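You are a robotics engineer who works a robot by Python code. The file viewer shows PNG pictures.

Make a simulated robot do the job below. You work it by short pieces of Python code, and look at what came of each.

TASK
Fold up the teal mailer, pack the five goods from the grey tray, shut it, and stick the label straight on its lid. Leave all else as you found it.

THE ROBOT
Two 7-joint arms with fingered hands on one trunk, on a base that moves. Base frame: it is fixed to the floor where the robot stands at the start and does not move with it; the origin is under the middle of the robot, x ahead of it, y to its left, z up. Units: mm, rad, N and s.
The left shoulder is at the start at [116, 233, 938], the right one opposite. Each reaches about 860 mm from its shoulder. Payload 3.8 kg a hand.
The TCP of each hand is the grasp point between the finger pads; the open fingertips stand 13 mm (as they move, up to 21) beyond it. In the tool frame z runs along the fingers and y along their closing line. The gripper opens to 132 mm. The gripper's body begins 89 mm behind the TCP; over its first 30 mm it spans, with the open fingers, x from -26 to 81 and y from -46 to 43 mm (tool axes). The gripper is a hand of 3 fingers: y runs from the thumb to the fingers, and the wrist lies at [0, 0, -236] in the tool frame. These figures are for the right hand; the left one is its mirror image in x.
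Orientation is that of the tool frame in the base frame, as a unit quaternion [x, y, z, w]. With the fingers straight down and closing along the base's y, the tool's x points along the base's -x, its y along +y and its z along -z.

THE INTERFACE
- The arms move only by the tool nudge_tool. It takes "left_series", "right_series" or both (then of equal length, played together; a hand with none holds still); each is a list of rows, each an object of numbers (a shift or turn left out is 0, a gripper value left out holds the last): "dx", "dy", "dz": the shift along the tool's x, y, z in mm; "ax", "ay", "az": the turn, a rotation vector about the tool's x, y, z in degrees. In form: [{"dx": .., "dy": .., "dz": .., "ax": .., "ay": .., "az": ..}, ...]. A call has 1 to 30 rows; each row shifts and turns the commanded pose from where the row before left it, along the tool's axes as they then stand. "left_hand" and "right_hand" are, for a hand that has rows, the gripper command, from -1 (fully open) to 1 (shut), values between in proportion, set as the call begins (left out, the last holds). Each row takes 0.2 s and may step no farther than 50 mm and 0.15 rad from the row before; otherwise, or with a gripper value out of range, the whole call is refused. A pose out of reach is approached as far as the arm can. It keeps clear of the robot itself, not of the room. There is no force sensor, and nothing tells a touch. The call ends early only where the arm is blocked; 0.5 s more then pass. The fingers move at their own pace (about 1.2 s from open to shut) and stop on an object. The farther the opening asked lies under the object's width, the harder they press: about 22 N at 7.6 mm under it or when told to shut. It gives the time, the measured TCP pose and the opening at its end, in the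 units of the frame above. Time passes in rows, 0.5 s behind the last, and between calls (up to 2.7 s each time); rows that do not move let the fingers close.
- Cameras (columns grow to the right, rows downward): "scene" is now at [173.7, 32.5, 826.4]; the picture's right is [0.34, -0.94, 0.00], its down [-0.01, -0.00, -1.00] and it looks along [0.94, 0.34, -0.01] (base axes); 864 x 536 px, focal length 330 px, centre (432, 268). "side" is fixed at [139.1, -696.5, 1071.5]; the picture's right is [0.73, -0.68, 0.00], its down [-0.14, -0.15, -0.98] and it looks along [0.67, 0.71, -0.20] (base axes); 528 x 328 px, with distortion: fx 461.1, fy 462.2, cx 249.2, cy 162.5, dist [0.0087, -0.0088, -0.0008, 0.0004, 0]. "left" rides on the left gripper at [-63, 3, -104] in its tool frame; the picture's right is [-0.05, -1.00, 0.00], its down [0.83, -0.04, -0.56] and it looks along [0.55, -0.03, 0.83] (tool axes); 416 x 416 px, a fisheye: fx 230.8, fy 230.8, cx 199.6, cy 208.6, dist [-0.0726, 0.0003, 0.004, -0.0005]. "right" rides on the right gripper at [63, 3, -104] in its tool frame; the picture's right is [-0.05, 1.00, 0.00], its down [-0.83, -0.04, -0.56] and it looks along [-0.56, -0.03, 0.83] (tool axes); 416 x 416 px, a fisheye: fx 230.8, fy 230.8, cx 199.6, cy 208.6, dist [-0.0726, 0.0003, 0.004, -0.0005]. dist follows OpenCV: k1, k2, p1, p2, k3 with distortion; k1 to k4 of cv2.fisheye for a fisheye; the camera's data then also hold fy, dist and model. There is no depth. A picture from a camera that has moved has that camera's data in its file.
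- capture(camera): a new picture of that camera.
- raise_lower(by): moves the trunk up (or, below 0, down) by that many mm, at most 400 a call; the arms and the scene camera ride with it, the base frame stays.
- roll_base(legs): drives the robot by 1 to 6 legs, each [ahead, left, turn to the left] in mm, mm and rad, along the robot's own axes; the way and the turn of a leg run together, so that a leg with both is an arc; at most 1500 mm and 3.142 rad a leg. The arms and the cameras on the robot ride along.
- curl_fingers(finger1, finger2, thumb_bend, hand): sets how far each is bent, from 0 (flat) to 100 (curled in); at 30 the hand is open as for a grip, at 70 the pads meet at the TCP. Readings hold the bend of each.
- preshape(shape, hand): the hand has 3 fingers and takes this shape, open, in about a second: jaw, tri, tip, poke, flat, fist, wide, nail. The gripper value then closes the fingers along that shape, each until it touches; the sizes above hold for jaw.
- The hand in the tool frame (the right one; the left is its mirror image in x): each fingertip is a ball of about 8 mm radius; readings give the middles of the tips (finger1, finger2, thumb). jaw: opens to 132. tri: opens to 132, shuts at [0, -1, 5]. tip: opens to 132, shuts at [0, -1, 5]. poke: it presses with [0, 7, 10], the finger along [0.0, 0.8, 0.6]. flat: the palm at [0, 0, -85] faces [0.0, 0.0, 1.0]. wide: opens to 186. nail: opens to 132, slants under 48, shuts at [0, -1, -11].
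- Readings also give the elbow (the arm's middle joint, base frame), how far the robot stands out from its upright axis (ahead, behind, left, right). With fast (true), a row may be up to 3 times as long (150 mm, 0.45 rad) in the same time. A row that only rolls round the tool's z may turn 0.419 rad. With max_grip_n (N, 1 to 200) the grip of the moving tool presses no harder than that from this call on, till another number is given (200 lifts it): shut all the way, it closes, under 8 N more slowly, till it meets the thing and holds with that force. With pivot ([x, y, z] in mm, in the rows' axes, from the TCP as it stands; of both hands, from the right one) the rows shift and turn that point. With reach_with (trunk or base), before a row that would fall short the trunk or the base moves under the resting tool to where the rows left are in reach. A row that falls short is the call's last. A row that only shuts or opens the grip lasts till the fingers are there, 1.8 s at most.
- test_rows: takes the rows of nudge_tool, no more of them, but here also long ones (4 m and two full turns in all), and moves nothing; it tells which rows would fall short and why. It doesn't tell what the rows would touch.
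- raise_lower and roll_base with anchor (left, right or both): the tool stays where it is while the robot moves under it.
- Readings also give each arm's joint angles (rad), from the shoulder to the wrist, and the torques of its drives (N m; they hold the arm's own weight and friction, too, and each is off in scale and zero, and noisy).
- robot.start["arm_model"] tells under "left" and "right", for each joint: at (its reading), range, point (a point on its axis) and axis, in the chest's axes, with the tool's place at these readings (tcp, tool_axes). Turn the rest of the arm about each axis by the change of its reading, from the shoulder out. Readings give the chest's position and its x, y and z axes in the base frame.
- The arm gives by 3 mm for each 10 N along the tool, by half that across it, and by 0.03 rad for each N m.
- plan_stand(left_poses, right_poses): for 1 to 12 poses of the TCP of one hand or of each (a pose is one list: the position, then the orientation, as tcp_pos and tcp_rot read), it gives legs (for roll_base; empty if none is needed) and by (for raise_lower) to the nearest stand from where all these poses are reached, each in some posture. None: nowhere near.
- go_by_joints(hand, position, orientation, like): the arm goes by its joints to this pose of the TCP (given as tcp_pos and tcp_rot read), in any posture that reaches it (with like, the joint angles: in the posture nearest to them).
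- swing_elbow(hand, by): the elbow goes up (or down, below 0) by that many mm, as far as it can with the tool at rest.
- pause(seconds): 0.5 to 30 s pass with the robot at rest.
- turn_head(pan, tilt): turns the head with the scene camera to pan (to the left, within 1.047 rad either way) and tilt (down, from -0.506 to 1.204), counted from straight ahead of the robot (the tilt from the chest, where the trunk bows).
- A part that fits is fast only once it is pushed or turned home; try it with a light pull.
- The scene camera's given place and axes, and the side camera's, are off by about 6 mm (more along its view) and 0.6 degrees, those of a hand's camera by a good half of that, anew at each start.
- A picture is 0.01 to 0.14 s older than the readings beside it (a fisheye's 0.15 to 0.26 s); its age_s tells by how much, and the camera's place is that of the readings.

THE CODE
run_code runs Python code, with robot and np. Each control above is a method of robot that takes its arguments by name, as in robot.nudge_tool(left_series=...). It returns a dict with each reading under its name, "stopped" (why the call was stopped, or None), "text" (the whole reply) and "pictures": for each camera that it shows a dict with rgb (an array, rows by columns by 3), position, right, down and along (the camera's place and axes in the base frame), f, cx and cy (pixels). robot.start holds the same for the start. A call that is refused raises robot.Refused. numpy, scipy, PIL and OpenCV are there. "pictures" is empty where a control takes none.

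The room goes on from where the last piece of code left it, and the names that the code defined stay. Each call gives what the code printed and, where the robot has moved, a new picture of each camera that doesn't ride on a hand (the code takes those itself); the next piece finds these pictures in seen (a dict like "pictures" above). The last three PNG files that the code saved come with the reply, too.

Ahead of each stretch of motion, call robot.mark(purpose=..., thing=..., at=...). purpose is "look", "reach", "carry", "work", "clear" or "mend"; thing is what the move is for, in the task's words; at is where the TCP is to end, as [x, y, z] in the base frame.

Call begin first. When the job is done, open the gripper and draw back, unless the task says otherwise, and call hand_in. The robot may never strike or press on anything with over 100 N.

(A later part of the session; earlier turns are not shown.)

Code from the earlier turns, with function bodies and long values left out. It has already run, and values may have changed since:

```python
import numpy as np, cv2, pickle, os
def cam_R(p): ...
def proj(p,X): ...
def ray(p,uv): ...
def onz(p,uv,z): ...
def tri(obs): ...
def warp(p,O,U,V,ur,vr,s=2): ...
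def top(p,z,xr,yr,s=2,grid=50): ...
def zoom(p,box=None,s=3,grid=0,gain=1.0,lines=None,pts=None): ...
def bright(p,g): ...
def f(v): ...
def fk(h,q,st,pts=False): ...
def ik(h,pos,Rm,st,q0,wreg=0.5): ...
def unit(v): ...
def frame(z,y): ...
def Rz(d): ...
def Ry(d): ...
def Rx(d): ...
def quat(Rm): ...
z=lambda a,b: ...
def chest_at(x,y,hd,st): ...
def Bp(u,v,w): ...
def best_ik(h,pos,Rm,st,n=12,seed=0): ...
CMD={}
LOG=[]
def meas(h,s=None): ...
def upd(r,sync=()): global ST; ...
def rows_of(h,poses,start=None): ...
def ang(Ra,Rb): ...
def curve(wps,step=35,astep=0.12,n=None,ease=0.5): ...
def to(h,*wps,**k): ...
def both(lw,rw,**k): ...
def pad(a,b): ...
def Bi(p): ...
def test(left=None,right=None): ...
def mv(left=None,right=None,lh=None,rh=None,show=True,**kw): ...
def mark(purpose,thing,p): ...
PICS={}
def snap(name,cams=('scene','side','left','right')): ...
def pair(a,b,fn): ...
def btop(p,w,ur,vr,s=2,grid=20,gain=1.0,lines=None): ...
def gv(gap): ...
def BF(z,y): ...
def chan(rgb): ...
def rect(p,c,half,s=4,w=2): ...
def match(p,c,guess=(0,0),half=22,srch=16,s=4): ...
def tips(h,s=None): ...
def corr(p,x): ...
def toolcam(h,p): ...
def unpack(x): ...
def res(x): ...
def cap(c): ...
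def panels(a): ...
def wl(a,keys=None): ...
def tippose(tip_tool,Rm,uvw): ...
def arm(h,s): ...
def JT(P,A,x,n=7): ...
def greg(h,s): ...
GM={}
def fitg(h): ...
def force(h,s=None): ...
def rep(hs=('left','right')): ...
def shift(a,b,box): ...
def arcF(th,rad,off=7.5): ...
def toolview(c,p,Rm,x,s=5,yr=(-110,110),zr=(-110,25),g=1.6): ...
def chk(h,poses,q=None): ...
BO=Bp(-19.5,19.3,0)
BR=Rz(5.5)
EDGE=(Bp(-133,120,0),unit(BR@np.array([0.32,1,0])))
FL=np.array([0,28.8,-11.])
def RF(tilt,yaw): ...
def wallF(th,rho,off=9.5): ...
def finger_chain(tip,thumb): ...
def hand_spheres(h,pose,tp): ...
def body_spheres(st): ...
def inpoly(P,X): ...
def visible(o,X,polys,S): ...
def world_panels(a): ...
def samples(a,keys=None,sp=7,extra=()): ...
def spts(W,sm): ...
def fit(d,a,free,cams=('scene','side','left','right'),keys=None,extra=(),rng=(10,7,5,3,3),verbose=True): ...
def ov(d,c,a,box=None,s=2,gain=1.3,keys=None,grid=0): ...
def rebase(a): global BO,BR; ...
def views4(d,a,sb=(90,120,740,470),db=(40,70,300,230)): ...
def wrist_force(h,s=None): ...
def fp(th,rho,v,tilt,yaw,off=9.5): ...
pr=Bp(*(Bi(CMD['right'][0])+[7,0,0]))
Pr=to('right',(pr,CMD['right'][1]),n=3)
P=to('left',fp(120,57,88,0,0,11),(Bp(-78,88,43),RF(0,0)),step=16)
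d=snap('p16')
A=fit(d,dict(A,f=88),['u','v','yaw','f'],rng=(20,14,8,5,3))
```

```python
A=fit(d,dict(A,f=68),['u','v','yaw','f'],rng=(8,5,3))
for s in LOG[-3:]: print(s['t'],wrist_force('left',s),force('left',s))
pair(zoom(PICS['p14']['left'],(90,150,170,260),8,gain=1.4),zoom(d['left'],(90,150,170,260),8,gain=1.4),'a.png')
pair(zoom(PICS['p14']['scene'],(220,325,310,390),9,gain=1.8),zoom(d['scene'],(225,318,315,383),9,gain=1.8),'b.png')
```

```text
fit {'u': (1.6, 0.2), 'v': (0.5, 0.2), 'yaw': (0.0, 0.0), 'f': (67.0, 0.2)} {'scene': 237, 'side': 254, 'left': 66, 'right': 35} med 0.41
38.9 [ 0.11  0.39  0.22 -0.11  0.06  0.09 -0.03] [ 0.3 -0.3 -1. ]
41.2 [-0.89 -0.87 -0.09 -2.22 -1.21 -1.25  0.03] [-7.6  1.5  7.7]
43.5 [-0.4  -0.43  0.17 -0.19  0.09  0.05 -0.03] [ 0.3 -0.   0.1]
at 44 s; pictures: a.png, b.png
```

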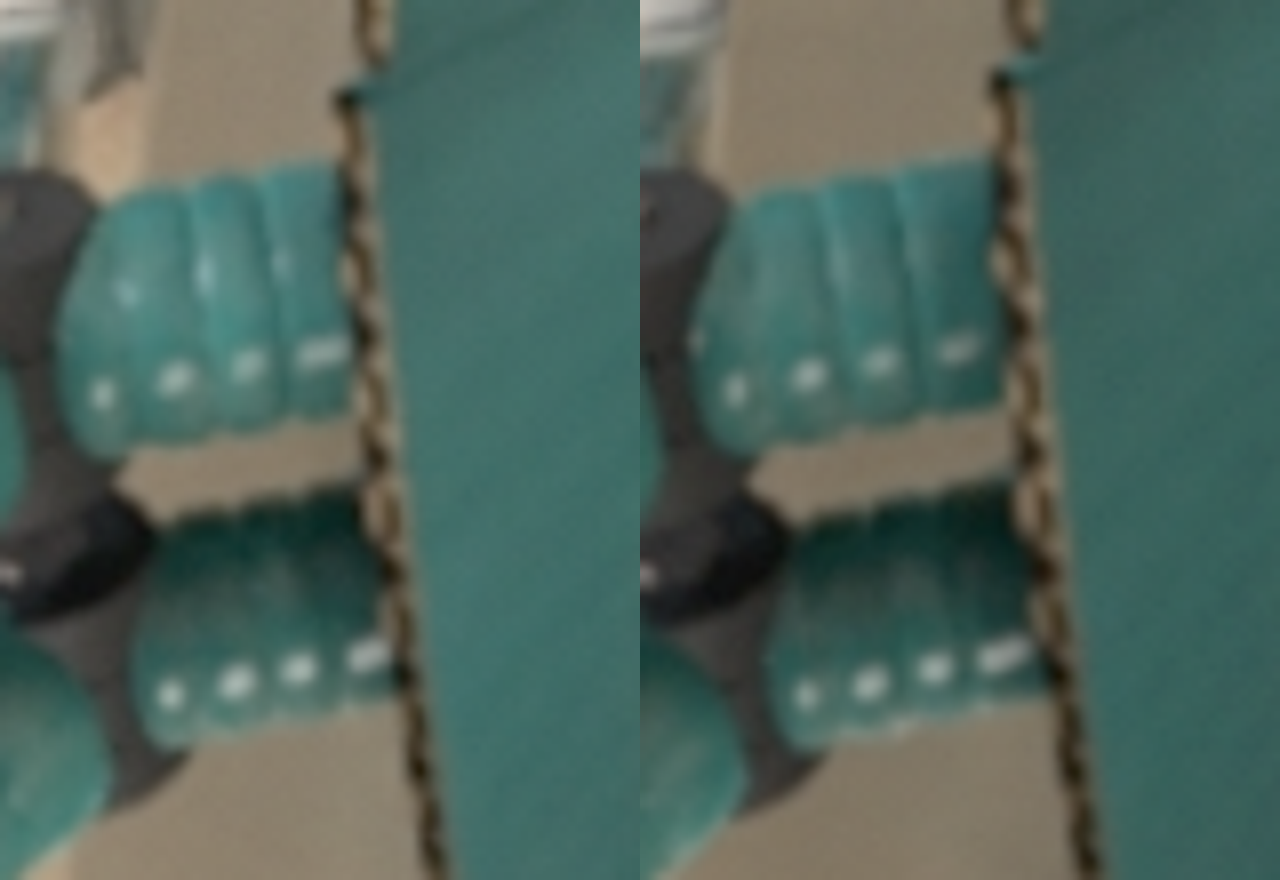

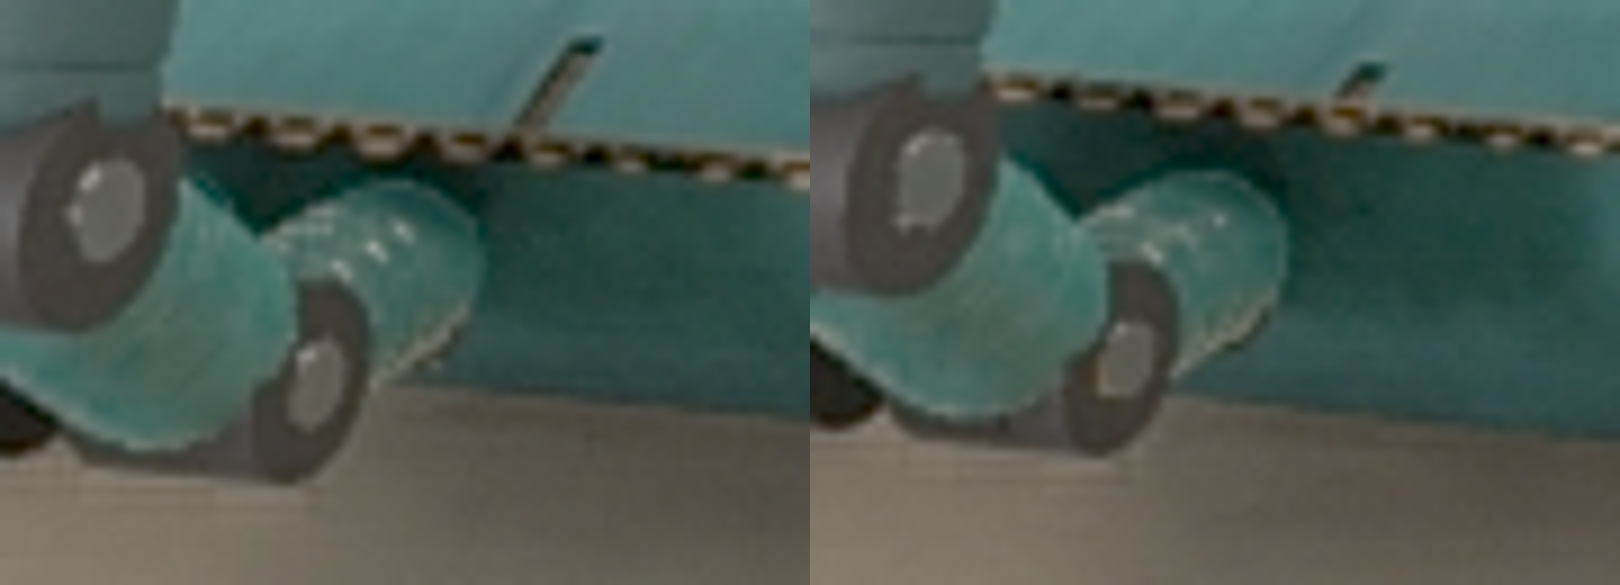

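```python
A=rebase(A)
P=to('left',fp(42,60,88,0,0),step=14)
mark('clear','teal mailer front wall',P[-1][0]);mv(P)
d=snap('p17');pair(zoom(d['left'],None,2,gain=1.3),zoom(d['side'],(40,100,240,220),4,gain=1.5),'b.png')
for f0 in (48,56,64): fit(d,dict(A,f=f0),['f'],keys=['f','efl','efr'],rng=(6,4,3))
```

```text
BO [734.66 293.2  800.2 ] yaw 3.24
t 44.4 stopped: None chest [239.9, 174.9, 1176.6]
left box [-98.3  88.2  25.2] err [0.3 0.2 1.9] fkerr [-1.1  0.8  1.1] rot [-0.3  0.  -0.2] F [ 0.1  0.1 -0.7] gap 43.3 nail [60.0, 60.0, 42.0]
   tips [[-129.2, 100.0, 35.7], [-128.4, 75.9, 35.9], [-66.5, 89.2, 37.9]] tool [[-11.7, 30.9, -10.6], [12.4, 30.0, -10.6], [-1.0, -31.8, -12.7]] q [1.59, 0.995, -1.74, 1.97, -1.693, 1.086, 1.285]
right box [ 10.9 -34.8  14.2] err [1.4 1.7 7.7] fkerr [0.3 2.2 6.6] rot [ 0.3 -0.2 -0.2] F [-0.7 -0.6 14.3] gap 131.5 nail [30.0, 30.0, 30.0]
   tips [[-3.7, 38.6, 9.1], [20.6, 40.2, 8.2], [13.7, -109.1, 8.8]] tool [[12.0, 73.8, 5.5], [-12.3, 74.5, 6.5], [-0.1, -74.4, 5.0]] q [1.492, 0.29, -1.36, 1.1, 1.396, -1.377, -0.457]
fit {'f': (48.3, 0.1)} {'scene': 51, 'side': 19, 'left': 3} med 0.42
fit {'f': (55.5, 0.3)} {'scene': 24, 'side': 25, 'left': 5} med 0.65
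fit {'f': (66.7, 0.1)} {'scene': 61, 'side': 70, 'left': 2} med 0.35
at 44 s; pictures: scene, side, b.png
```

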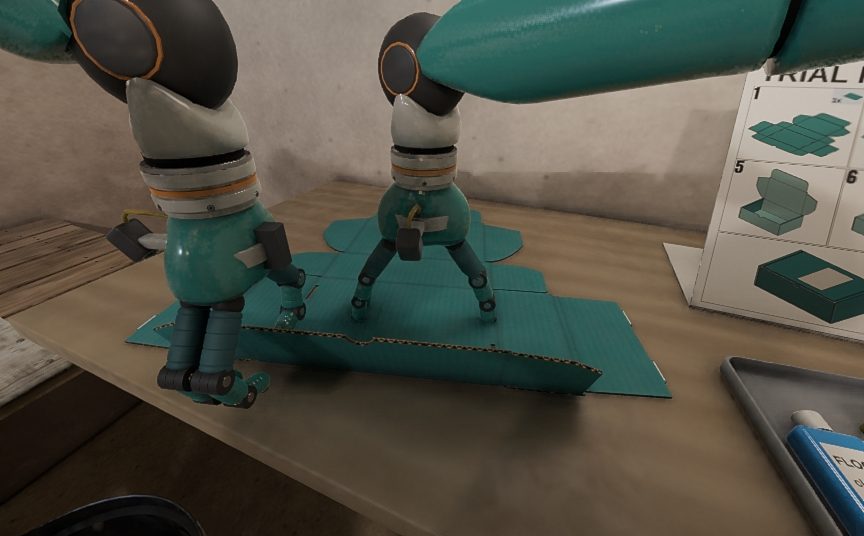

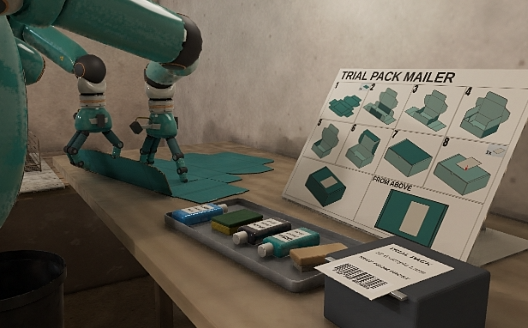

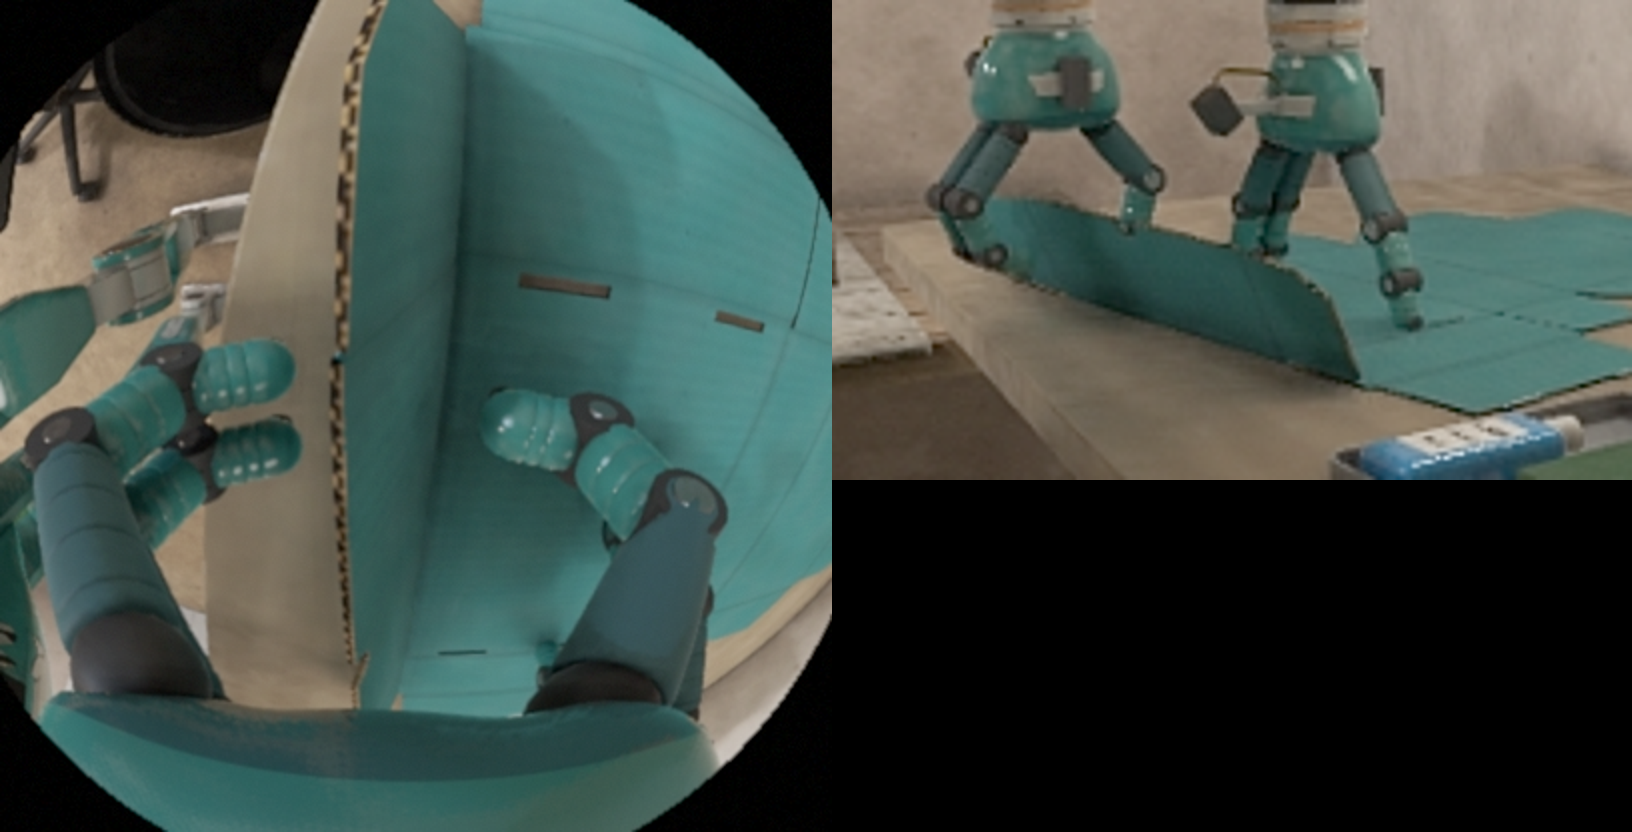

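```python
def edge_u(v):
    p=Bi(EDGE[0]);dd=BR.T@EDGE[1];return p[0]+dd[0]/dd[1]*(v-p[1])
print([round(edge_u(v),1) for v in (-120,0,120,270)])
def pan_dist(S,W,skip=()):
    out={}
    for k,P in W.items():
        if k in skip: continue
        n=unit(np.cross(P[1]-P[0],P[2]-P[1]));X=S[:,:3];hh=(X-P[0])@n;ins=inpoly(P,X-hh[:,None]*n)
        de=np.full(len(X),1e9)
        for i in range(len(P)-1):
            e=P[i+1]-P[i];t=np.clip((X-P[i])@e/(e@e),0,1);de=np.minimum(de,np.linalg.norm(X-P[i]-t[:,None]*e,axis=1))
        dd=np.where(ins,abs(hh),de)-S[:,3]-1.25;out[k]=(dd.min(),int(dd.argmin()))
    return out
def clr(h,pose,tp,W,q=None,thr=15):
    S=hand_spheres(h,pose,tp)
    if q is not None:
        P=fk(h,q,ST,True)[2];S=np.vstack([S,np.c_[np.linspace(P[3],P[5],8),np.linspace(60,42,8)]])
    def nm(i): return ('f1','f2','th')[i//15]+'.'+str(i%15) if i<45 else 'body%d'%(i-45)
    o={k:(round(v[0],1),nm(v[1])) for k,v in pan_dist(S,W).items() if v[0]<thr}
    tb=S[:,2]-S[:,3]-800
    if tb.min()<thr: o['table']=(round(tb.min(),1),nm(int(tb.argmin())))
    return o
def tipped(beta,du,a):
    """panels with the base tipped up by beta about the back crease"""
    Rb=Ry(beta);hng=np.array([76,0,1.1]);return {k:((P-hng)@Rb.T+hng+[du,0,0])@BR.T+BO for k,P in panels(dict(a,b=beta)).items()}
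NT=np.array([0,-0.5,-11.]);JOPEN=[[12,74,5],[-12,74,5],[0,-75,4]];NSHUT=[[12,9.5,-11],[-12,9.5,-11],[0,-10,-11]]
def pinch(beta,thf,tilt,du=0,v=65,rho=48):
    b=np.radians(beta);t=np.radians(beta+thf)
    return tippose(NT,RF(tilt,0),(du+76-152.5*np.cos(b)-rho*np.cos(t),v,1.2+152.5*np.sin(b)+rho*np.sin(t)))
RRh=BF((0,0,-1),(0,1,0));hold=(Bp(-55+114,-38,8),RRh)
qr=chk('right',to('right',hold));test(right=to('right',hold))
for be,tf,ti in ((0,75,15),(20,70,3),(40,62,-4),(55,57,-9),(62,55,-11),(68,52,-12)):
    ql=chk('left',[pinch(be,tf,ti,-55)]);W=tipped(be,-55,{'f':tf})
    Sl=hand_spheres('left',pinch(be,tf,ti,-55),NSHUT);Sr=hand_spheres('right',hold,JOPEN)
    print(be,clr('right',hold,JOPEN,W,qr,25),clr('left',pinch(be,tf,ti,-55),NSHUT,W,ql),(np.linalg.norm(Sl[:,None,:3]-Sr[None,:,:3],axis=2)-Sl[:,3:]-Sr[:,3]).min().round())
```

```text
[np.float64(-213.3), np.float64(-180.0), np.float64(-146.8), np.float64(-105.3)]
right q [ 1.52  0.16 -1.33  0.71  1.43 -1.36 -0.68] maxerr 0.0 margin 0.56 j 2 elbow [ 603.   39. 1110.] wrist [ 796.  259. 1045.]
every row is in reach
right fingertips at the last pose, as now bent (base frame): [[779.0, 332.0, 802.0], [803.0, 333.0, 801.0], [800.0, 184.0, 803.0]]
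left q [ 1.52  1.   -1.7   2.32 -2.18  1.23  1.76] maxerr 0.0 margin 0.19 j 4 elbow [ 511.  621. 1184.] wrist [ 529.  347. 1065.]
0 {'base': (np.float64(16.3), 'f1.14'), 'b': (np.float64(-7.9), 'f1.14'), 'ebr': (np.float64(-4.4), 'th.14'), 'lid': (np.float64(12.8), 'f2.14'), 'table': (np.float64(-5.3), 'f1.14')} {'f': (np.float64(-0.7), 'th.14')} 114.0
left q [ 1.72  1.03 -1.68  2.15 -1.66  1.17  1.44] maxerr 0.0 margin 0.36 j 4 elbow [ 511.  613. 1241.] wrist [ 597.  350. 1127.]
20 {'base': (np.float64(16.3), 'f1.14'), 'b': (np.float64(-7.9), 'f1.14'), 'ebr': (np.float64(-4.4), 'th.14'), 'lid': (np.float64(12.8), 'f2.14'), 'table': (np.float64(-5.3), 'f1.14')} {'f': (np.float64(-0.7), 'th.14')} 96.0
left q [ 1.77  1.01 -1.6   1.92 -1.38  1.3   1.19] maxerr 0.0 margin 0.59 j 4 elbow [ 517.  603. 1255.] wrist [ 660.  354. 1171.]
40 {'base': (np.float64(16.3), 'f1.14'), 'b': (np.float64(-7.9), 'f1.14'), 'ebr': (np.float64(-4.4), 'th.14'), 'lid': (np.float64(12.8), 'f2.14'), 'table': (np.float64(-5.3), 'f1.14')} {'f': (np.float64(-0.8), 'th.14')} 80.0
left q [ 1.77  0.94 -1.55  1.67 -1.25  1.44  1.01] maxerr 0.0 margin 0.57 j 6 elbow [ 531.  584. 1252.] wrist [ 717.  357. 1193.]
55 {'base': (np.float64(16.3), 'f1.14'), 'b': (np.float64(-7.9), 'f1.14'), 'ebr': (np.float64(-4.4), 'th.14'), 'lid': (np.float64(12.8), 'f2.14'), 'table': (np.float64(-5.3), 'f1.14')} {'f': (np.float64(-1.0), 'th.14')} 51.0
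left q [ 1.77  0.89 -1.53  1.54 -1.22  1.5   0.94] maxerr 0.0 margin 0.5 j 6 elbow [ 539.  571. 1248.] wrist [ 745.  359. 1200.]
62 {'base': (np.float64(11.6), 'body10'), 'f': (np.float64(16.6), 'body18'), 'efr': (np.float64(21.5), 'body18'), 'b': (np.float64(-7.9), 'f1.14'), 'ebr': (np.float64(-4.4), 'th.14'), 'lid': (np.float64(12.8), 'f2.14'), 'table': (np.float64(-5.3), 'f1.14')} {'f': (np.float64(-1.1), 'th.14')} 41.0
left q [ 1.77  0.85 -1.51  1.43 -1.21  1.55  0.88] maxerr 0.0 margin 0.46 j 6 elbow [ 546.  559. 1244.] wrist [ 765.  360. 1205.]
68 {'base': (np.float64(-0.4), 'body10'), 'f': (np.float64(9.3), 'body18'), 'efr': (np.float64(14.3), 'body18'), 'b': (np.float64(-7.9), 'f1.14'), 'ebr': (np.float64(-4.4), 'th.14'), 'lid': (np.float64(12.8), 'f2.14'), 'table': (np.float64(-5.3), 'f1.14')} {'f': (np.float64(-1.2), 'th.14')} 33.0
at 44 s; pictures: scene, side
```

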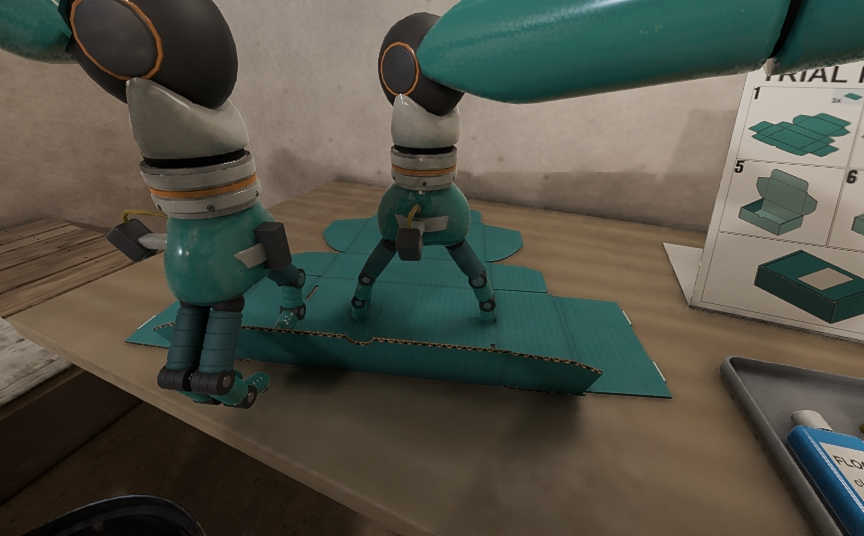

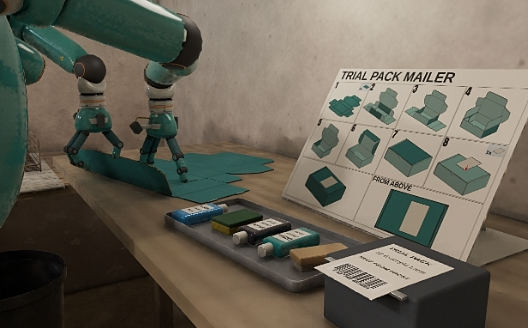

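```python
P=to('left',pinch(0,69,17),step=12)
mark('reach','teal mailer front wall',P[-1][0]);mv(P,show=False)
mv([CMD['left']],lh=1)
hold=(Bp(-60+119,-36,7),RRh);up=lambda ps,h:(ps[0]+[0,0,h],ps[1])
Pr=to('right',up(CMD['right'],20),up(hold,20),step=12)
Pl=[CMD['left']]*2+to('left',pinch(0,72,15,-60),n=len(Pr))
Pr=Pr+[Pr[-1]]*2+curve([Pr[-1],hold],step=9)
mark('carry','teal mailer',Pl[-1][0]);mv(Pl,Pr)
d=snap('p18');A=fit(d,dict(A,f=72,u=-60),['u','v','yaw','f']);views4(d,A)
```

```text
t 48.1 stopped: None chest [240.0, 174.8, 1176.4]
left box [-92.1  65.2  36.9] err [-1.2  0.2  1.6] fkerr [-1.3  0.1  0.8] rot [-0.1 -0.   0. ] F [-1.1 -0.1 -0.4] gap 0.4 nail [75.0, 75.0, 89.0]
   tips [[-101.9, 77.7, 45.6], [-102.1, 52.4, 45.0], [-86.0, 64.6, 51.1]] tool [[-12.5, 6.8, -11.2], [12.8, 7.2, -10.7], [0.6, -10.0, -11.8]] q [1.6, 0.976, -1.766, 2.178, -2.14, 1.119, 1.689]
right box [ 10.9 -35.   14.1] err [1.4 1.5 7.6] fkerr [-0.1  1.9  6.4] rot [ 0.1 -0.3 -0.2] F [-0.4 -0.9 14.6] gap 132.0 nail [30.0, 30.0, 30.0]
   tips [[-3.7, 38.4, 8.7], [20.3, 38.9, 9.1], [13.4, -109.4, 9.9]] tool [[12.0, 73.8, 5.5], [-12.0, 73.5, 5.2], [0.1, -74.5, 4.1]] q [1.494, 0.288, -1.361, 1.098, 1.396, -1.381, -0.457]
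t 51.2 stopped: None chest [239.7, 174.8, 1176.6]
left box [-151.7   65.6   36.9] err [-2.7  0.6  0.8] fkerr [-1.8  0.2 -0.4] rot [-0.2 -0.   0.1] F [ 1.7  0.1 -0.2] gap 0.0 nail [75.0, 75.0, 89.0]
   tips [[-160.3, 78.1, 45.8], [-159.6, 53.6, 46.2], [-146.2, 65.8, 52.3]] tool [[-12.5, 6.0, -10.9], [12.0, 5.2, -11.0], [-0.2, -9.3, -13.4]] q [1.574, 0.991, -1.78, 2.347, -2.199, 1.194, 1.824]
right box [ 59.6 -35.7  13.2] err [0.6 0.3 6.2] fkerr [-0.6  1.5  5.4] rot [ 0.3 -0.2 -0. ] F [-2.4 -1.3 14.6] gap 130.9 nail [30.0, 30.0, 30.0]
   tips [[47.7, 38.1, 8.1], [71.8, 37.7, 8.6], [59.4, -112.5, 9.8]] tool [[12.0, 73.8, 5.5], [-12.1, 73.4, 5.1], [0.2, -76.8, 2.9]] q [1.522, 0.159, -1.314, 0.728, 1.417, -1.372, -0.668]
fit {'u': (-59.9, 0.2), 'v': (-0.2, 0.2), 'yaw': (0.2, 0.0), 'f': (72.3, 0.2)} {'scene': 225, 'side': 266, 'left': 86, 'right': 48} med 0.52
at 51 s; pictures: scene, side, a.png, b.png, c.png
```

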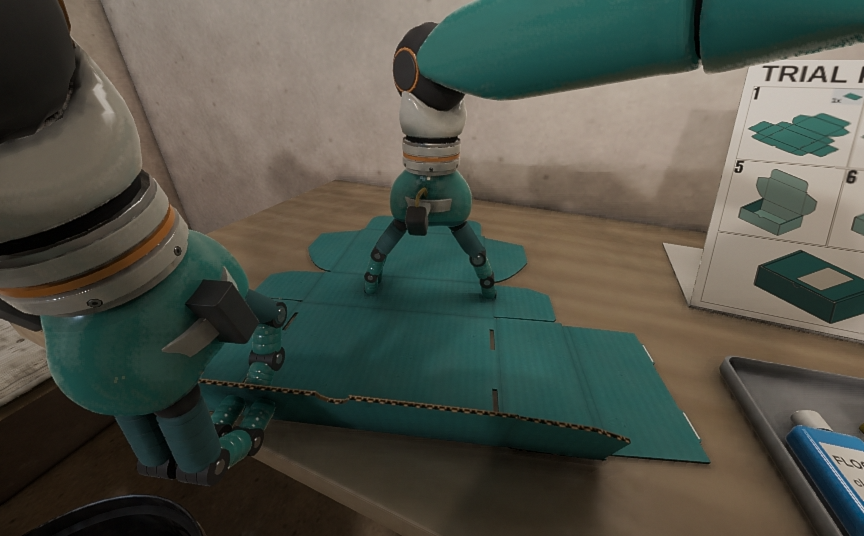

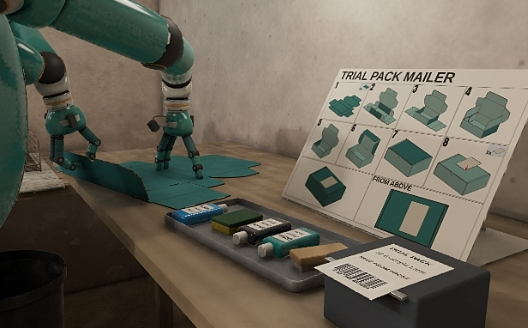

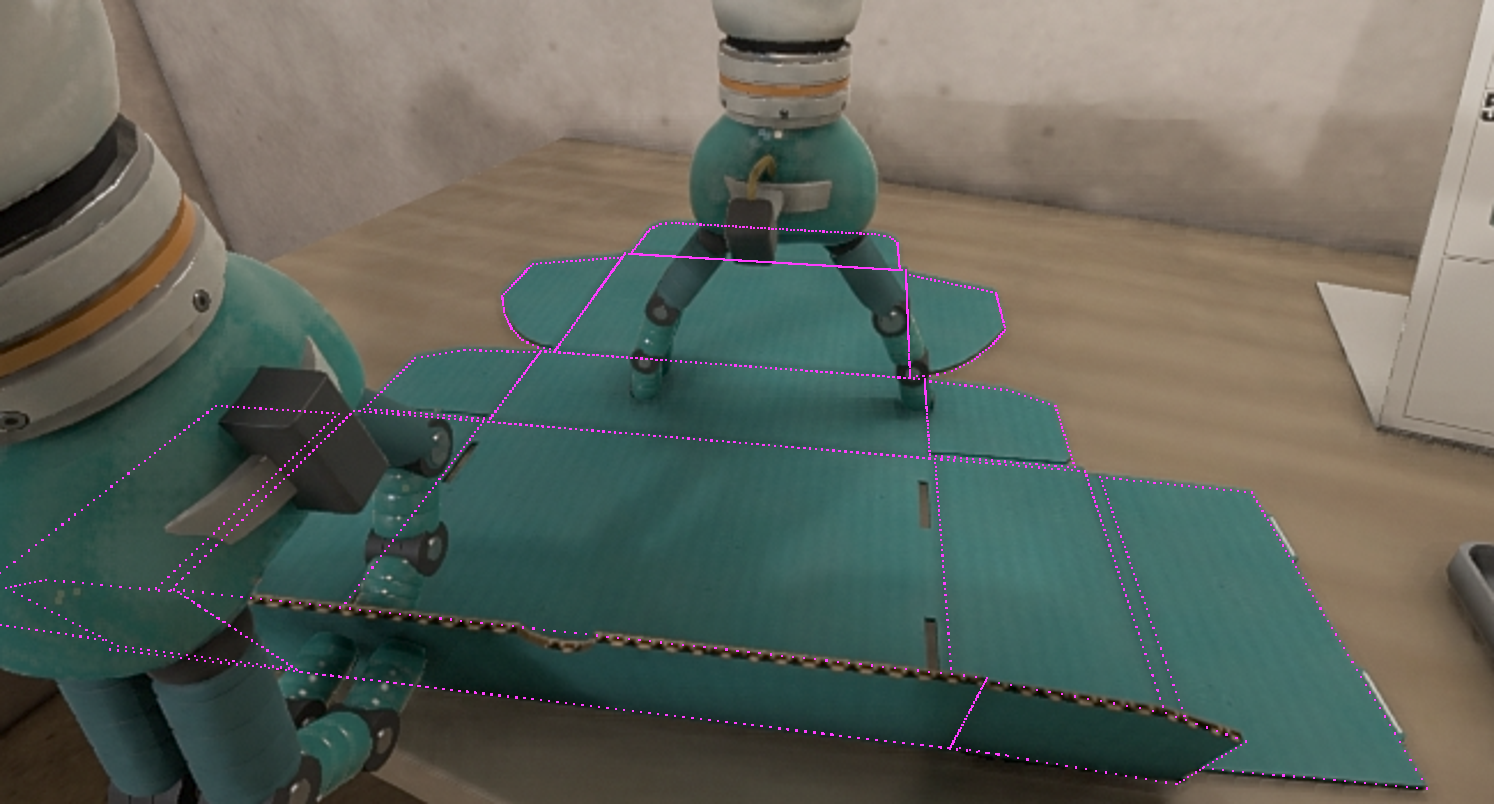

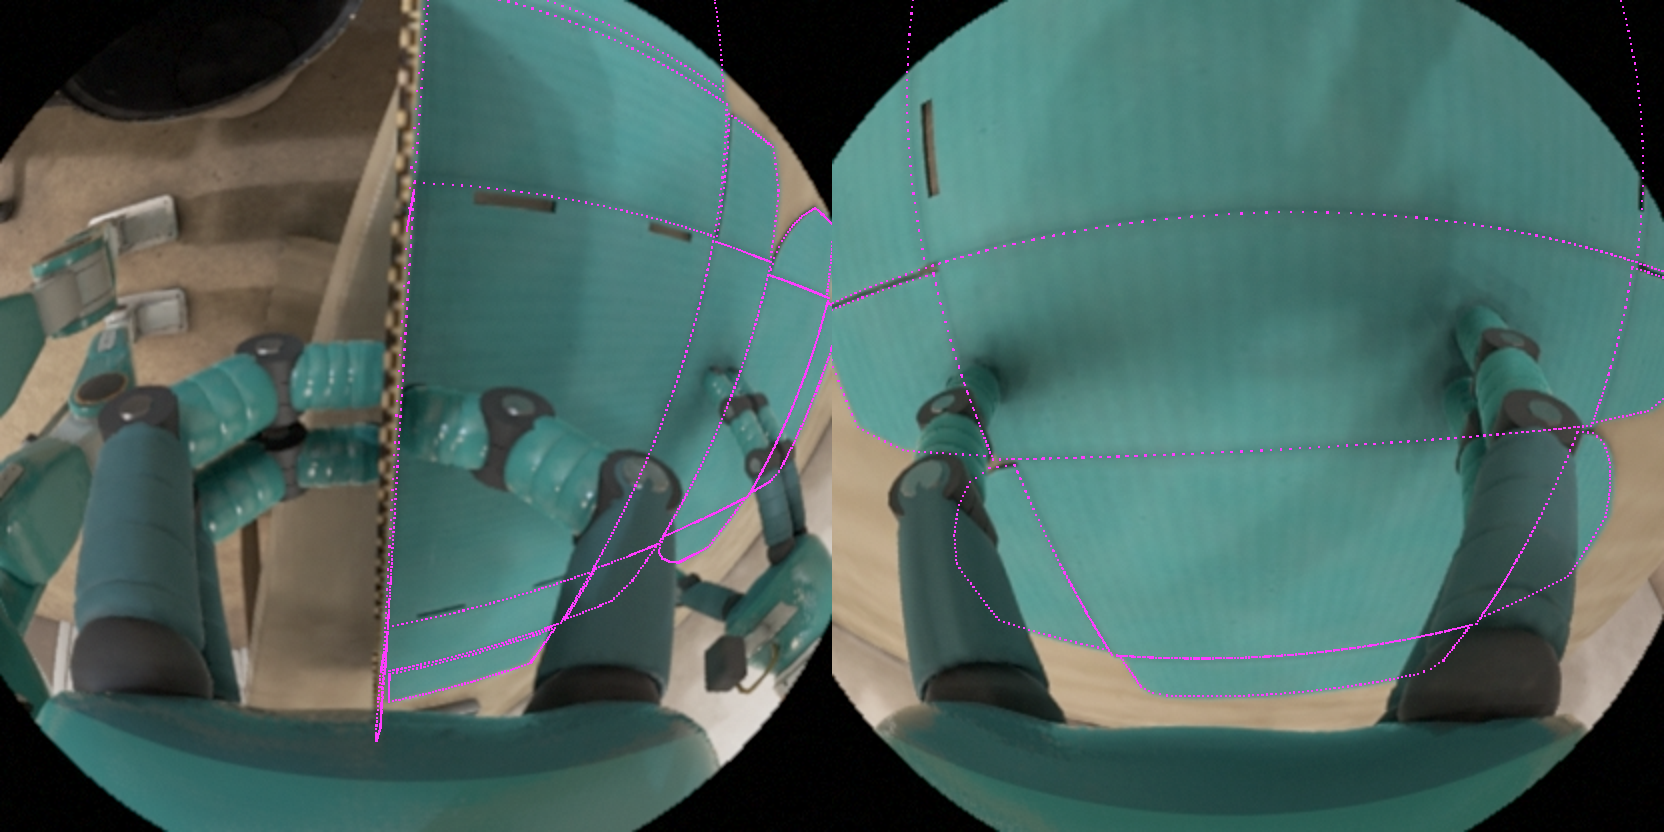

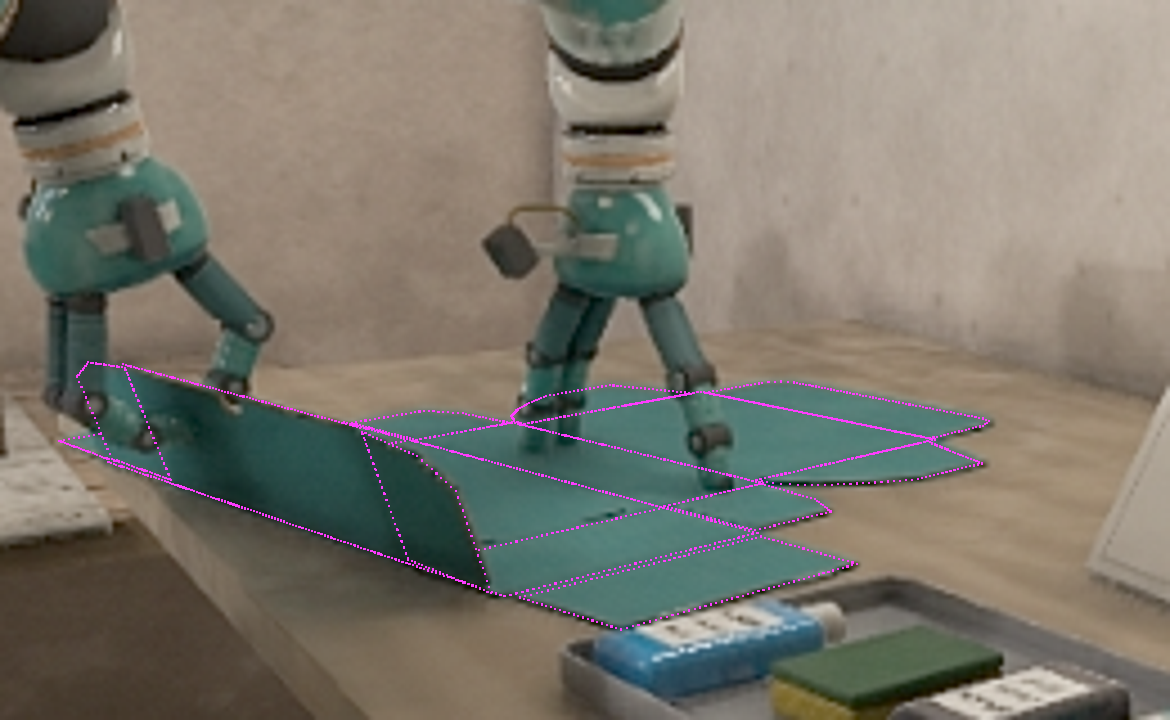

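```python
A=rebase(A)
def tipset(b): return (b,np.interp(b,[0,20,40,66],[72,63,56,50]),np.interp(b,[0,20,40,66],[15,6,-4,-16]))
P=[pinch(*tipset(b)) for b in (1.5,5,10,16,22,27,30)]
Pr=[(CMD['right'][0]-[0,0,1.5],CMD['right'][1])]*len(P)
ps=pinch(*tipset(66));Sl=hand_spheres('left',ps,ST['left_fingertips']);Sr=hand_spheres('right',meas('right'),JOPEN)
print((np.linalg.norm(Sl[:,None,:3]-Sr[None,:,:3],axis=2)-Sl[:,3:]-Sr[:,3]).min().round(),clr('right',meas('right'),JOPEN,tipped(66,0,{'f':50}),ST['right_joint angles'],25))
mark('work','teal mailer back wall',ps[0]);mv(P,Pr)
d=snap('p19')
pair(zoom(d['side'],(30,70,280,230),3.5,gain=1.5,lines=list(tipped(30,0,{'f':tipset(30)[1]}).values())),zoom(d['right'],None,1.8),'a.png')
```

```text
BO [674.9  289.62 800.2 ] yaw 3.44
32.0 {'base': (np.float64(10.2), 'body10'), 'f': (np.float64(13.5), 'body18'), 'efr': (np.float64(19.0), 'body18'), 'b': (np.float64(-2.3), 'f1.14'), 'ebr': (np.float64(0.3), 'th.14'), 'lid': (np.float64(8.7), 'f2.14'), 'dr': (np.float64(23.1), 'th.14'), 'table': (np.float64(0.3), 'f1.14')}
t 53.1 stopped: None chest [239.0, 173.9, 1177.1]
left box [-57.7  64.9 116.3] err [-0.9 -0.1  1.9] fkerr [-2.2 -0.6  1.8] rot [-0.4 -0.  -0. ] F [-0.5 -0.2 -3.8] gap 0.0 nail [75.0, 76.0, 89.0]
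   tips [[-63.9, 77.5, 127.0], [-63.1, 53.0, 127.3], [-48.3, 65.3, 128.2]] tool [[-12.5, 6.0, -10.9], [12.0, 5.2, -11.0], [-0.3, -9.6, -11.7]] q [1.754, 1.056, -1.653, 2.122, -1.548, 1.204, 1.375]
right box [119.7 -36.4  13.6] err [ 1.  -0.1  8.1] fkerr [0.  0.4 6.8] rot [ 0.1 -0.3 -0. ] F [-3.6 -3.9 18.7] gap 131.8 nail [29.0, 30.0, 29.0]
   tips [[107.8, 39.2, 8.7], [131.7, 37.3, 9.2], [119.1, -112.3, 9.3]] tool [[12.3, 75.5, 5.0], [-11.6, 73.7, 4.6], [0.3, -75.9, 4.2]] q [1.52, 0.15, -1.314, 0.71, 1.417, -1.372, -0.677]
at 53 s; pictures: scene, side, a.png
```

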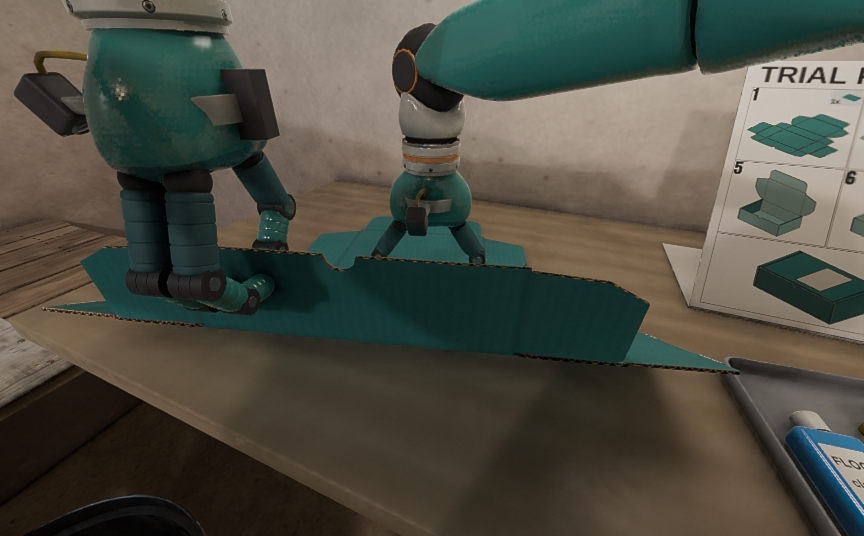

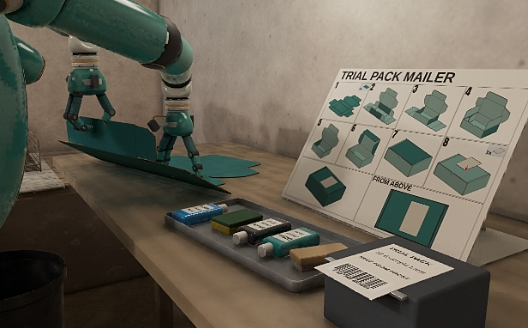

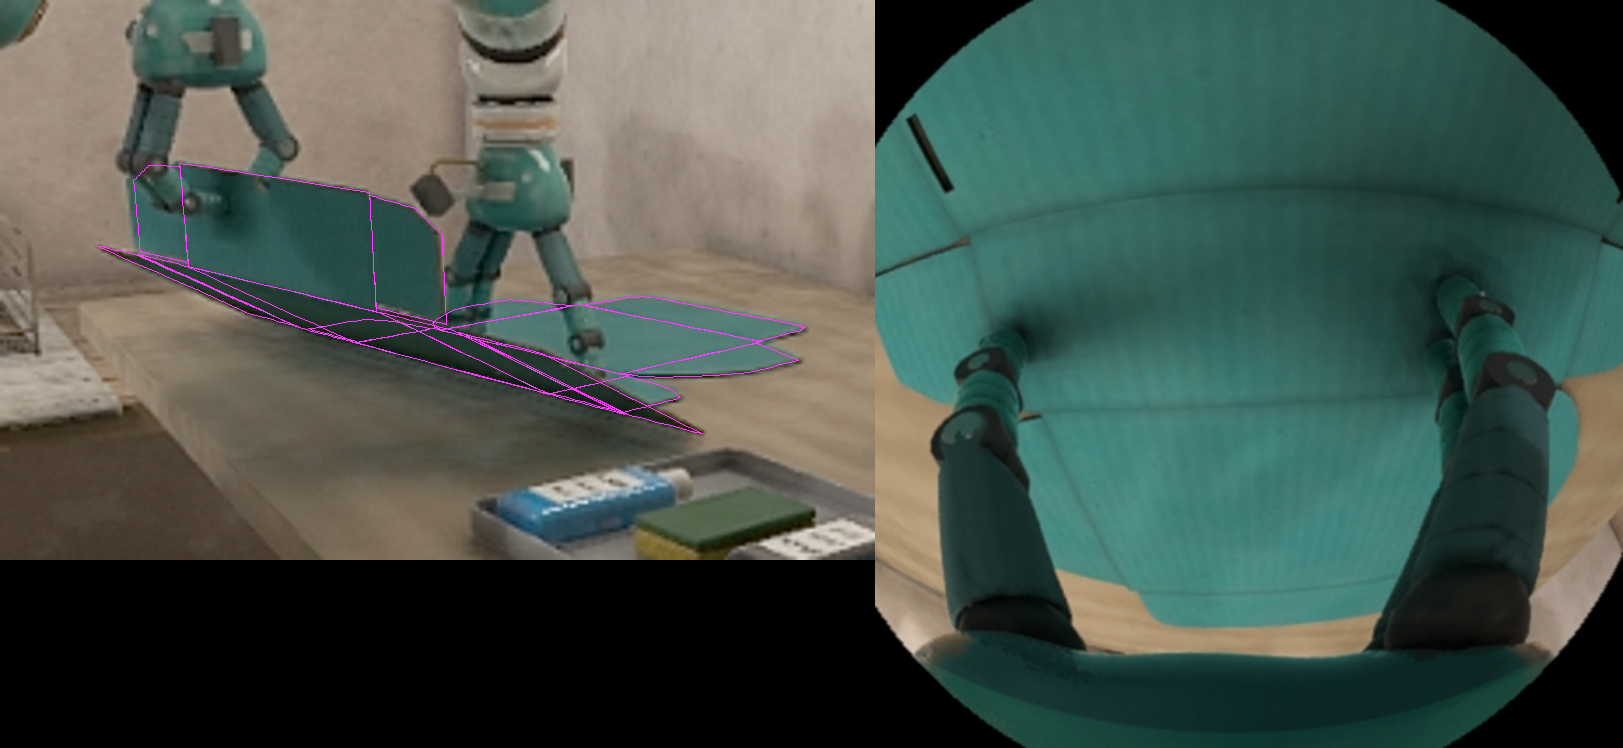

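```python
def tipset(b): return (b,np.interp(b,[0,20,40,69],[72,63,56,49]),np.interp(b,[0,20,40,69],[15,6,-4,-17]))
P=[pinch(*tipset(b)) for b in (33,39,46,53,60,65,68,69)]
mark('work','teal mailer back wall',P[-1][0]);mv(P)
d=snap('p20')
zoom(d['side'],(30,50,280,230),3.5,gain=1.5,lines=list(tipped(69,0,{'f':49}).values())).save('a.png')
P=[pinch(*tipset(b)) for b in (66,60,53,47,43,42)]
mv(P)
```

```text
t 55.2 stopped: None chest [240.3, 173.5, 1177.2]
left box [ 38.4  65.1 178.9] err [-1.8  0.1  3.3] fkerr [-2.3 -0.2  3.8] rot [-0.3  0.2  0.2] F [-2.9  2.7  0.7] gap 0.0 nail [75.0, 75.0, 88.0]
   tips [[35.8, 77.7, 191.0], [36.7, 53.2, 191.0], [51.0, 65.5, 187.2]] tool [[-12.5, 6.0, -10.9], [12.0, 5.2, -11.0], [-0.3, -9.6, -11.7]] q [1.801, 0.822, -1.578, 1.358, -1.093, 1.588, 0.82]
right box [119.9 -36.1  13.4] err [1.1 0.1 7.9] fkerr [ 1.6 -1.4  8.3] rot [ 0.1 -0.5 -0.1] F [-0.4 -2.  17.7] gap 131.5 nail [29.0, 30.0, 30.0]
   tips [[108.1, 39.5, 8.4], [131.9, 37.6, 9.0], [120.0, -110.8, 8.9]] tool [[12.3, 75.5, 5.0], [-11.6, 73.7, 4.6], [-0.6, -74.7, 4.4]] q [1.524, 0.159, -1.314, 0.724, 1.414, -1.374, -0.667]
t 56.9 stopped: None chest [240.1, 173.5, 1177.5]
left box [-33.4  65.  141.9] err [-1.  0.  2.] fkerr [-2.1 -1.   2.9] rot [-0.  -0.   0.2] F [ 0.1  2.  -1. ] gap 0.0 nail [75.0, 76.0, 89.0]
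   tips [[-38.5, 77.5, 153.3], [-37.7, 53.0, 153.3], [-22.9, 65.4, 152.7]] tool [[-12.5, 6.0, -10.9], [12.0, 5.2, -11.0], [-0.3, -9.6, -11.7]] q [1.803, 1.023, -1.635, 1.941, -1.34, 1.285, 1.19]
right box [119.9 -35.7  13.6] err [1.1 0.5 8.1] fkerr [ 1.1 -0.4  7.8] rot [ 0.2 -0.5 -0. ] F [-1.5 -1.7 17.6] gap 131.0 nail [30.0, 30.0, 30.0]
   tips [[108.7, 39.0, 8.8], [131.8, 38.0, 9.4], [119.9, -111.7, 8.6]] tool [[11.5, 74.6, 5.0], [-11.6, 73.7, 4.6], [-0.3, -76.0, 4.7]] q [1.522, 0.155, -1.314, 0.719, 1.415, -1.372, -0.672]
at 57 s; pictures: scene, side, a.png
```

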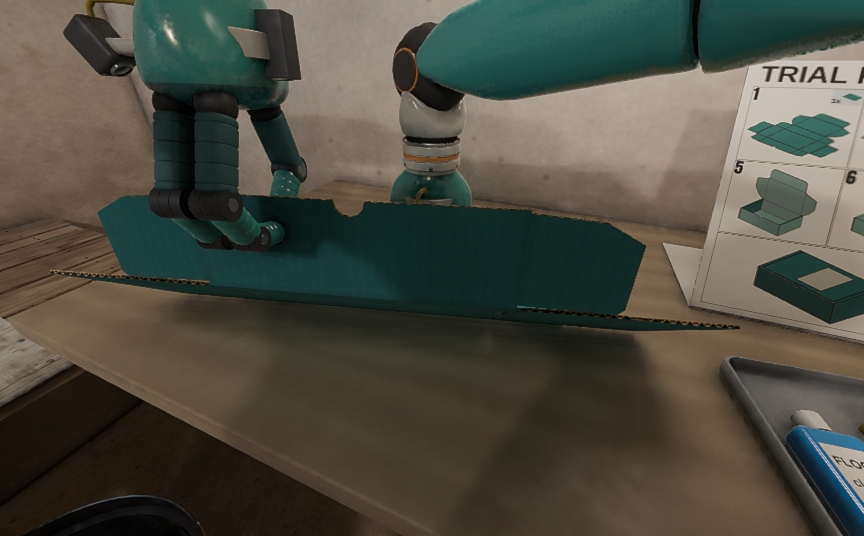

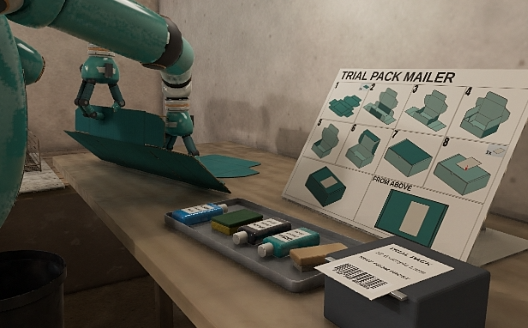

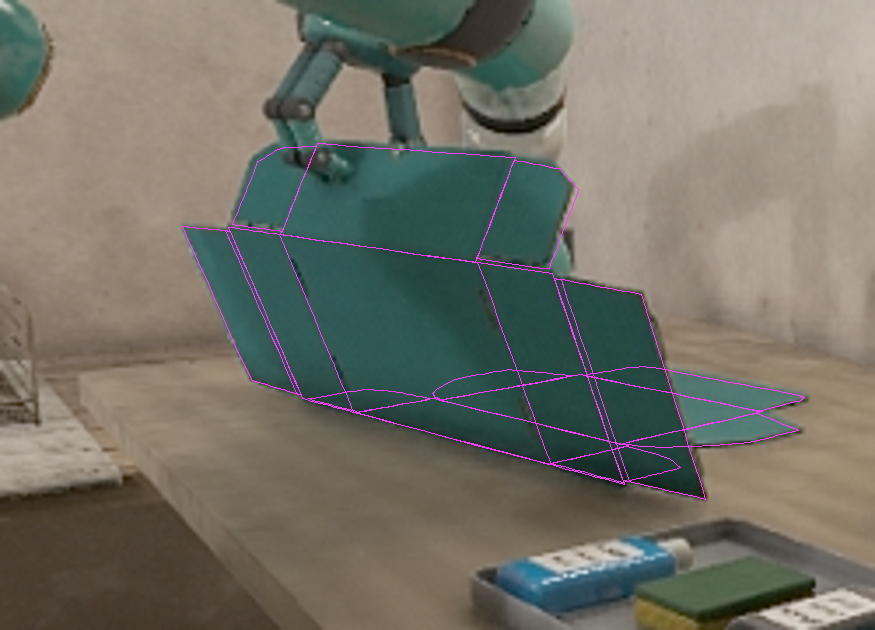

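```python
JSHUT=[[12,8,5],[-12,8,5],[0,-9,4]]
def RS(h,tilt,yaw=0,fwd=0):
    """thumb outside, camera to the rear; tilt: wrist outward; fwd: wrist toward the robot"""
    s=1 if h=='right' else -1
    return BR@Rz(yaw)@Ry(-fwd)@Rx(s*tilt)@frame((0,0,-1),(0,s,0))
def sweep(h,P,tp,W,thr=12,every=1):
    q=np.array(ST[h+'_joint angles']);best={}
    for i,ps in enumerate(P):
        q,e=ik(h,ps[0],ps[1],ST,q,0.5)
        if e>1: print('ik err',i,round(e,1))
        for k,v in clr(h,ps,tp,W(i) if callable(W) else W,q,thr).items():
            if k not in best or v[0]<best[k][0]: best[k]=(float(v[0]),v[1],i)
    print(h,best,'q',q)
print(RS('right',30).T@BR)
Pr=to('right',(Bp(119,-45,34),RS('right',1)),(Bp(125,-160,45),RS('right',10)),(Bp(135,-255,45),RS('right',28)),step=30)
W42=tipped(42,0,{'f':56});sweep('right',Pr,JOPEN,W42);t=test(right=Pr)
for b in (30,50,67): print(b,clr('right',Pr[-1],JSHUT,world_panels({'f':72,'b':b}),None,25))
Pl=[pinch(*tipset(b)) for b in (39,33,26,19,12,6,2,0)]
Pl[-1]=up(Pl[-1],-2)
if t['text'].startswith('every row'):
    upd(robot.preshape(shape='jaw',hand='right'))
    mark('reach','teal mailer right back ear',Pr[-1][0]);mv(None,Pr[:2],show=False);mv(None,Pr[2:],rh=1,show=False)
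    mark('work','teal mailer back wall',Pl[-1][0]);mv(Pl)
    d=snap('p21')
```

```text
[[-1.    0.    0.  ]
 [ 0.    0.87  0.5 ]
 [-0.    0.5  -0.87]]
right {'b': (6.5, 'th.14', 0), 'ebr': (6.8, 'th.14', 0), 'table': (-2.0, 'th.14', 10)} q [ 1.16  0.87 -1.    1.2   1.75 -1.23 -1.12]
every row is in reach
right fingertips at the last pose, as now bent (base frame): [[809.0, 110.0, 875.0], [833.0, 112.0, 875.0], [829.0, -22.0, 805.0]]
30 {}
50 {}
67 {}
t 64.6 stopped: None chest [241.4, 175.2, 1178.1]
left box [-89.6  64.2  36.8] err [-0.6 -0.8  2.7] fkerr [-1.1 -0.1  3.2] rot [-0.1 -0.4  0.1] F [0.7 0.3 4.9] gap 0.0 nail [76.0, 76.0, 89.0]
   tips [[-98.3, 76.7, 45.7], [-97.5, 52.2, 46.0], [-84.9, 63.5, 51.8]] tool [[-12.5, 6.0, -10.9], [12.0, 5.2, -11.0], [0.7, -8.5, -13.2]] q [1.599, 0.981, -1.808, 2.351, -2.204, 1.183, 1.852]
right box [ 133.4 -255.1   42.5] err [-1.6 -0.1 -2.5] fkerr [-0.7  1.2 -2.4] rot [ 0. -0. -0.] F [-0.2 -1.7  0.4] gap 0.0 jaw [71.0, 70.0, 70.0]
   tips [[121.4, -249.0, 40.0], [145.2, -247.2, 39.7], [133.9, -259.3, 35.4]] tool [[12.0, 4.2, 5.1], [-11.8, 5.7, 6.2], [-0.5, -7.1, 4.3]] q [1.162, 0.883, -1.016, 1.21, 1.763, -1.208, -1.124]
at 65 s; pictures: scene, side
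```

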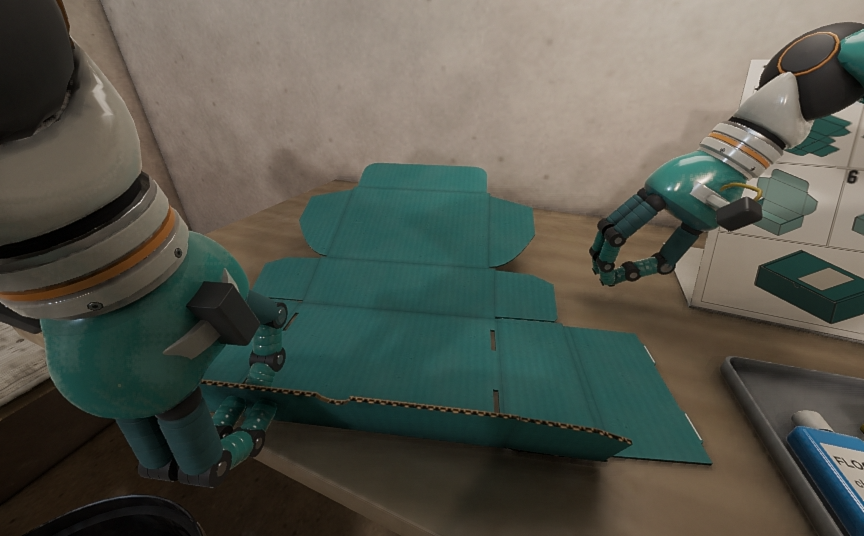

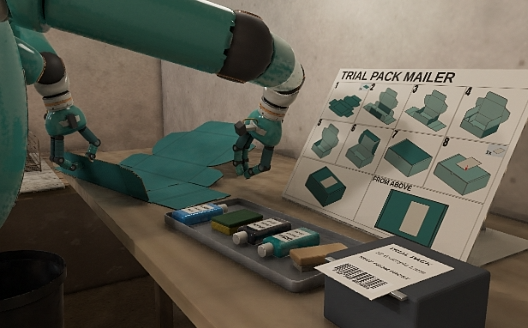

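```python
A=fit(d,dict(A,f=72,b=19),['u','v','yaw','f','b','lid'],rng=(14,10,7,5,3));views4(d,A,(150,100,800,480))
```

```text
fit {'u': (0.4, 0.2), 'v': (-0.1, 0.2), 'yaw': (-0.3, 0.0), 'f': (70.7, 0.2), 'b': (23.4, 0.3), 'lid': (-1.5, 0.4)} {'scene': 246, 'side': 284, 'left': 74, 'right': 139} med 0.41
at 65 s; pictures: a.png, b.png, c.png
```

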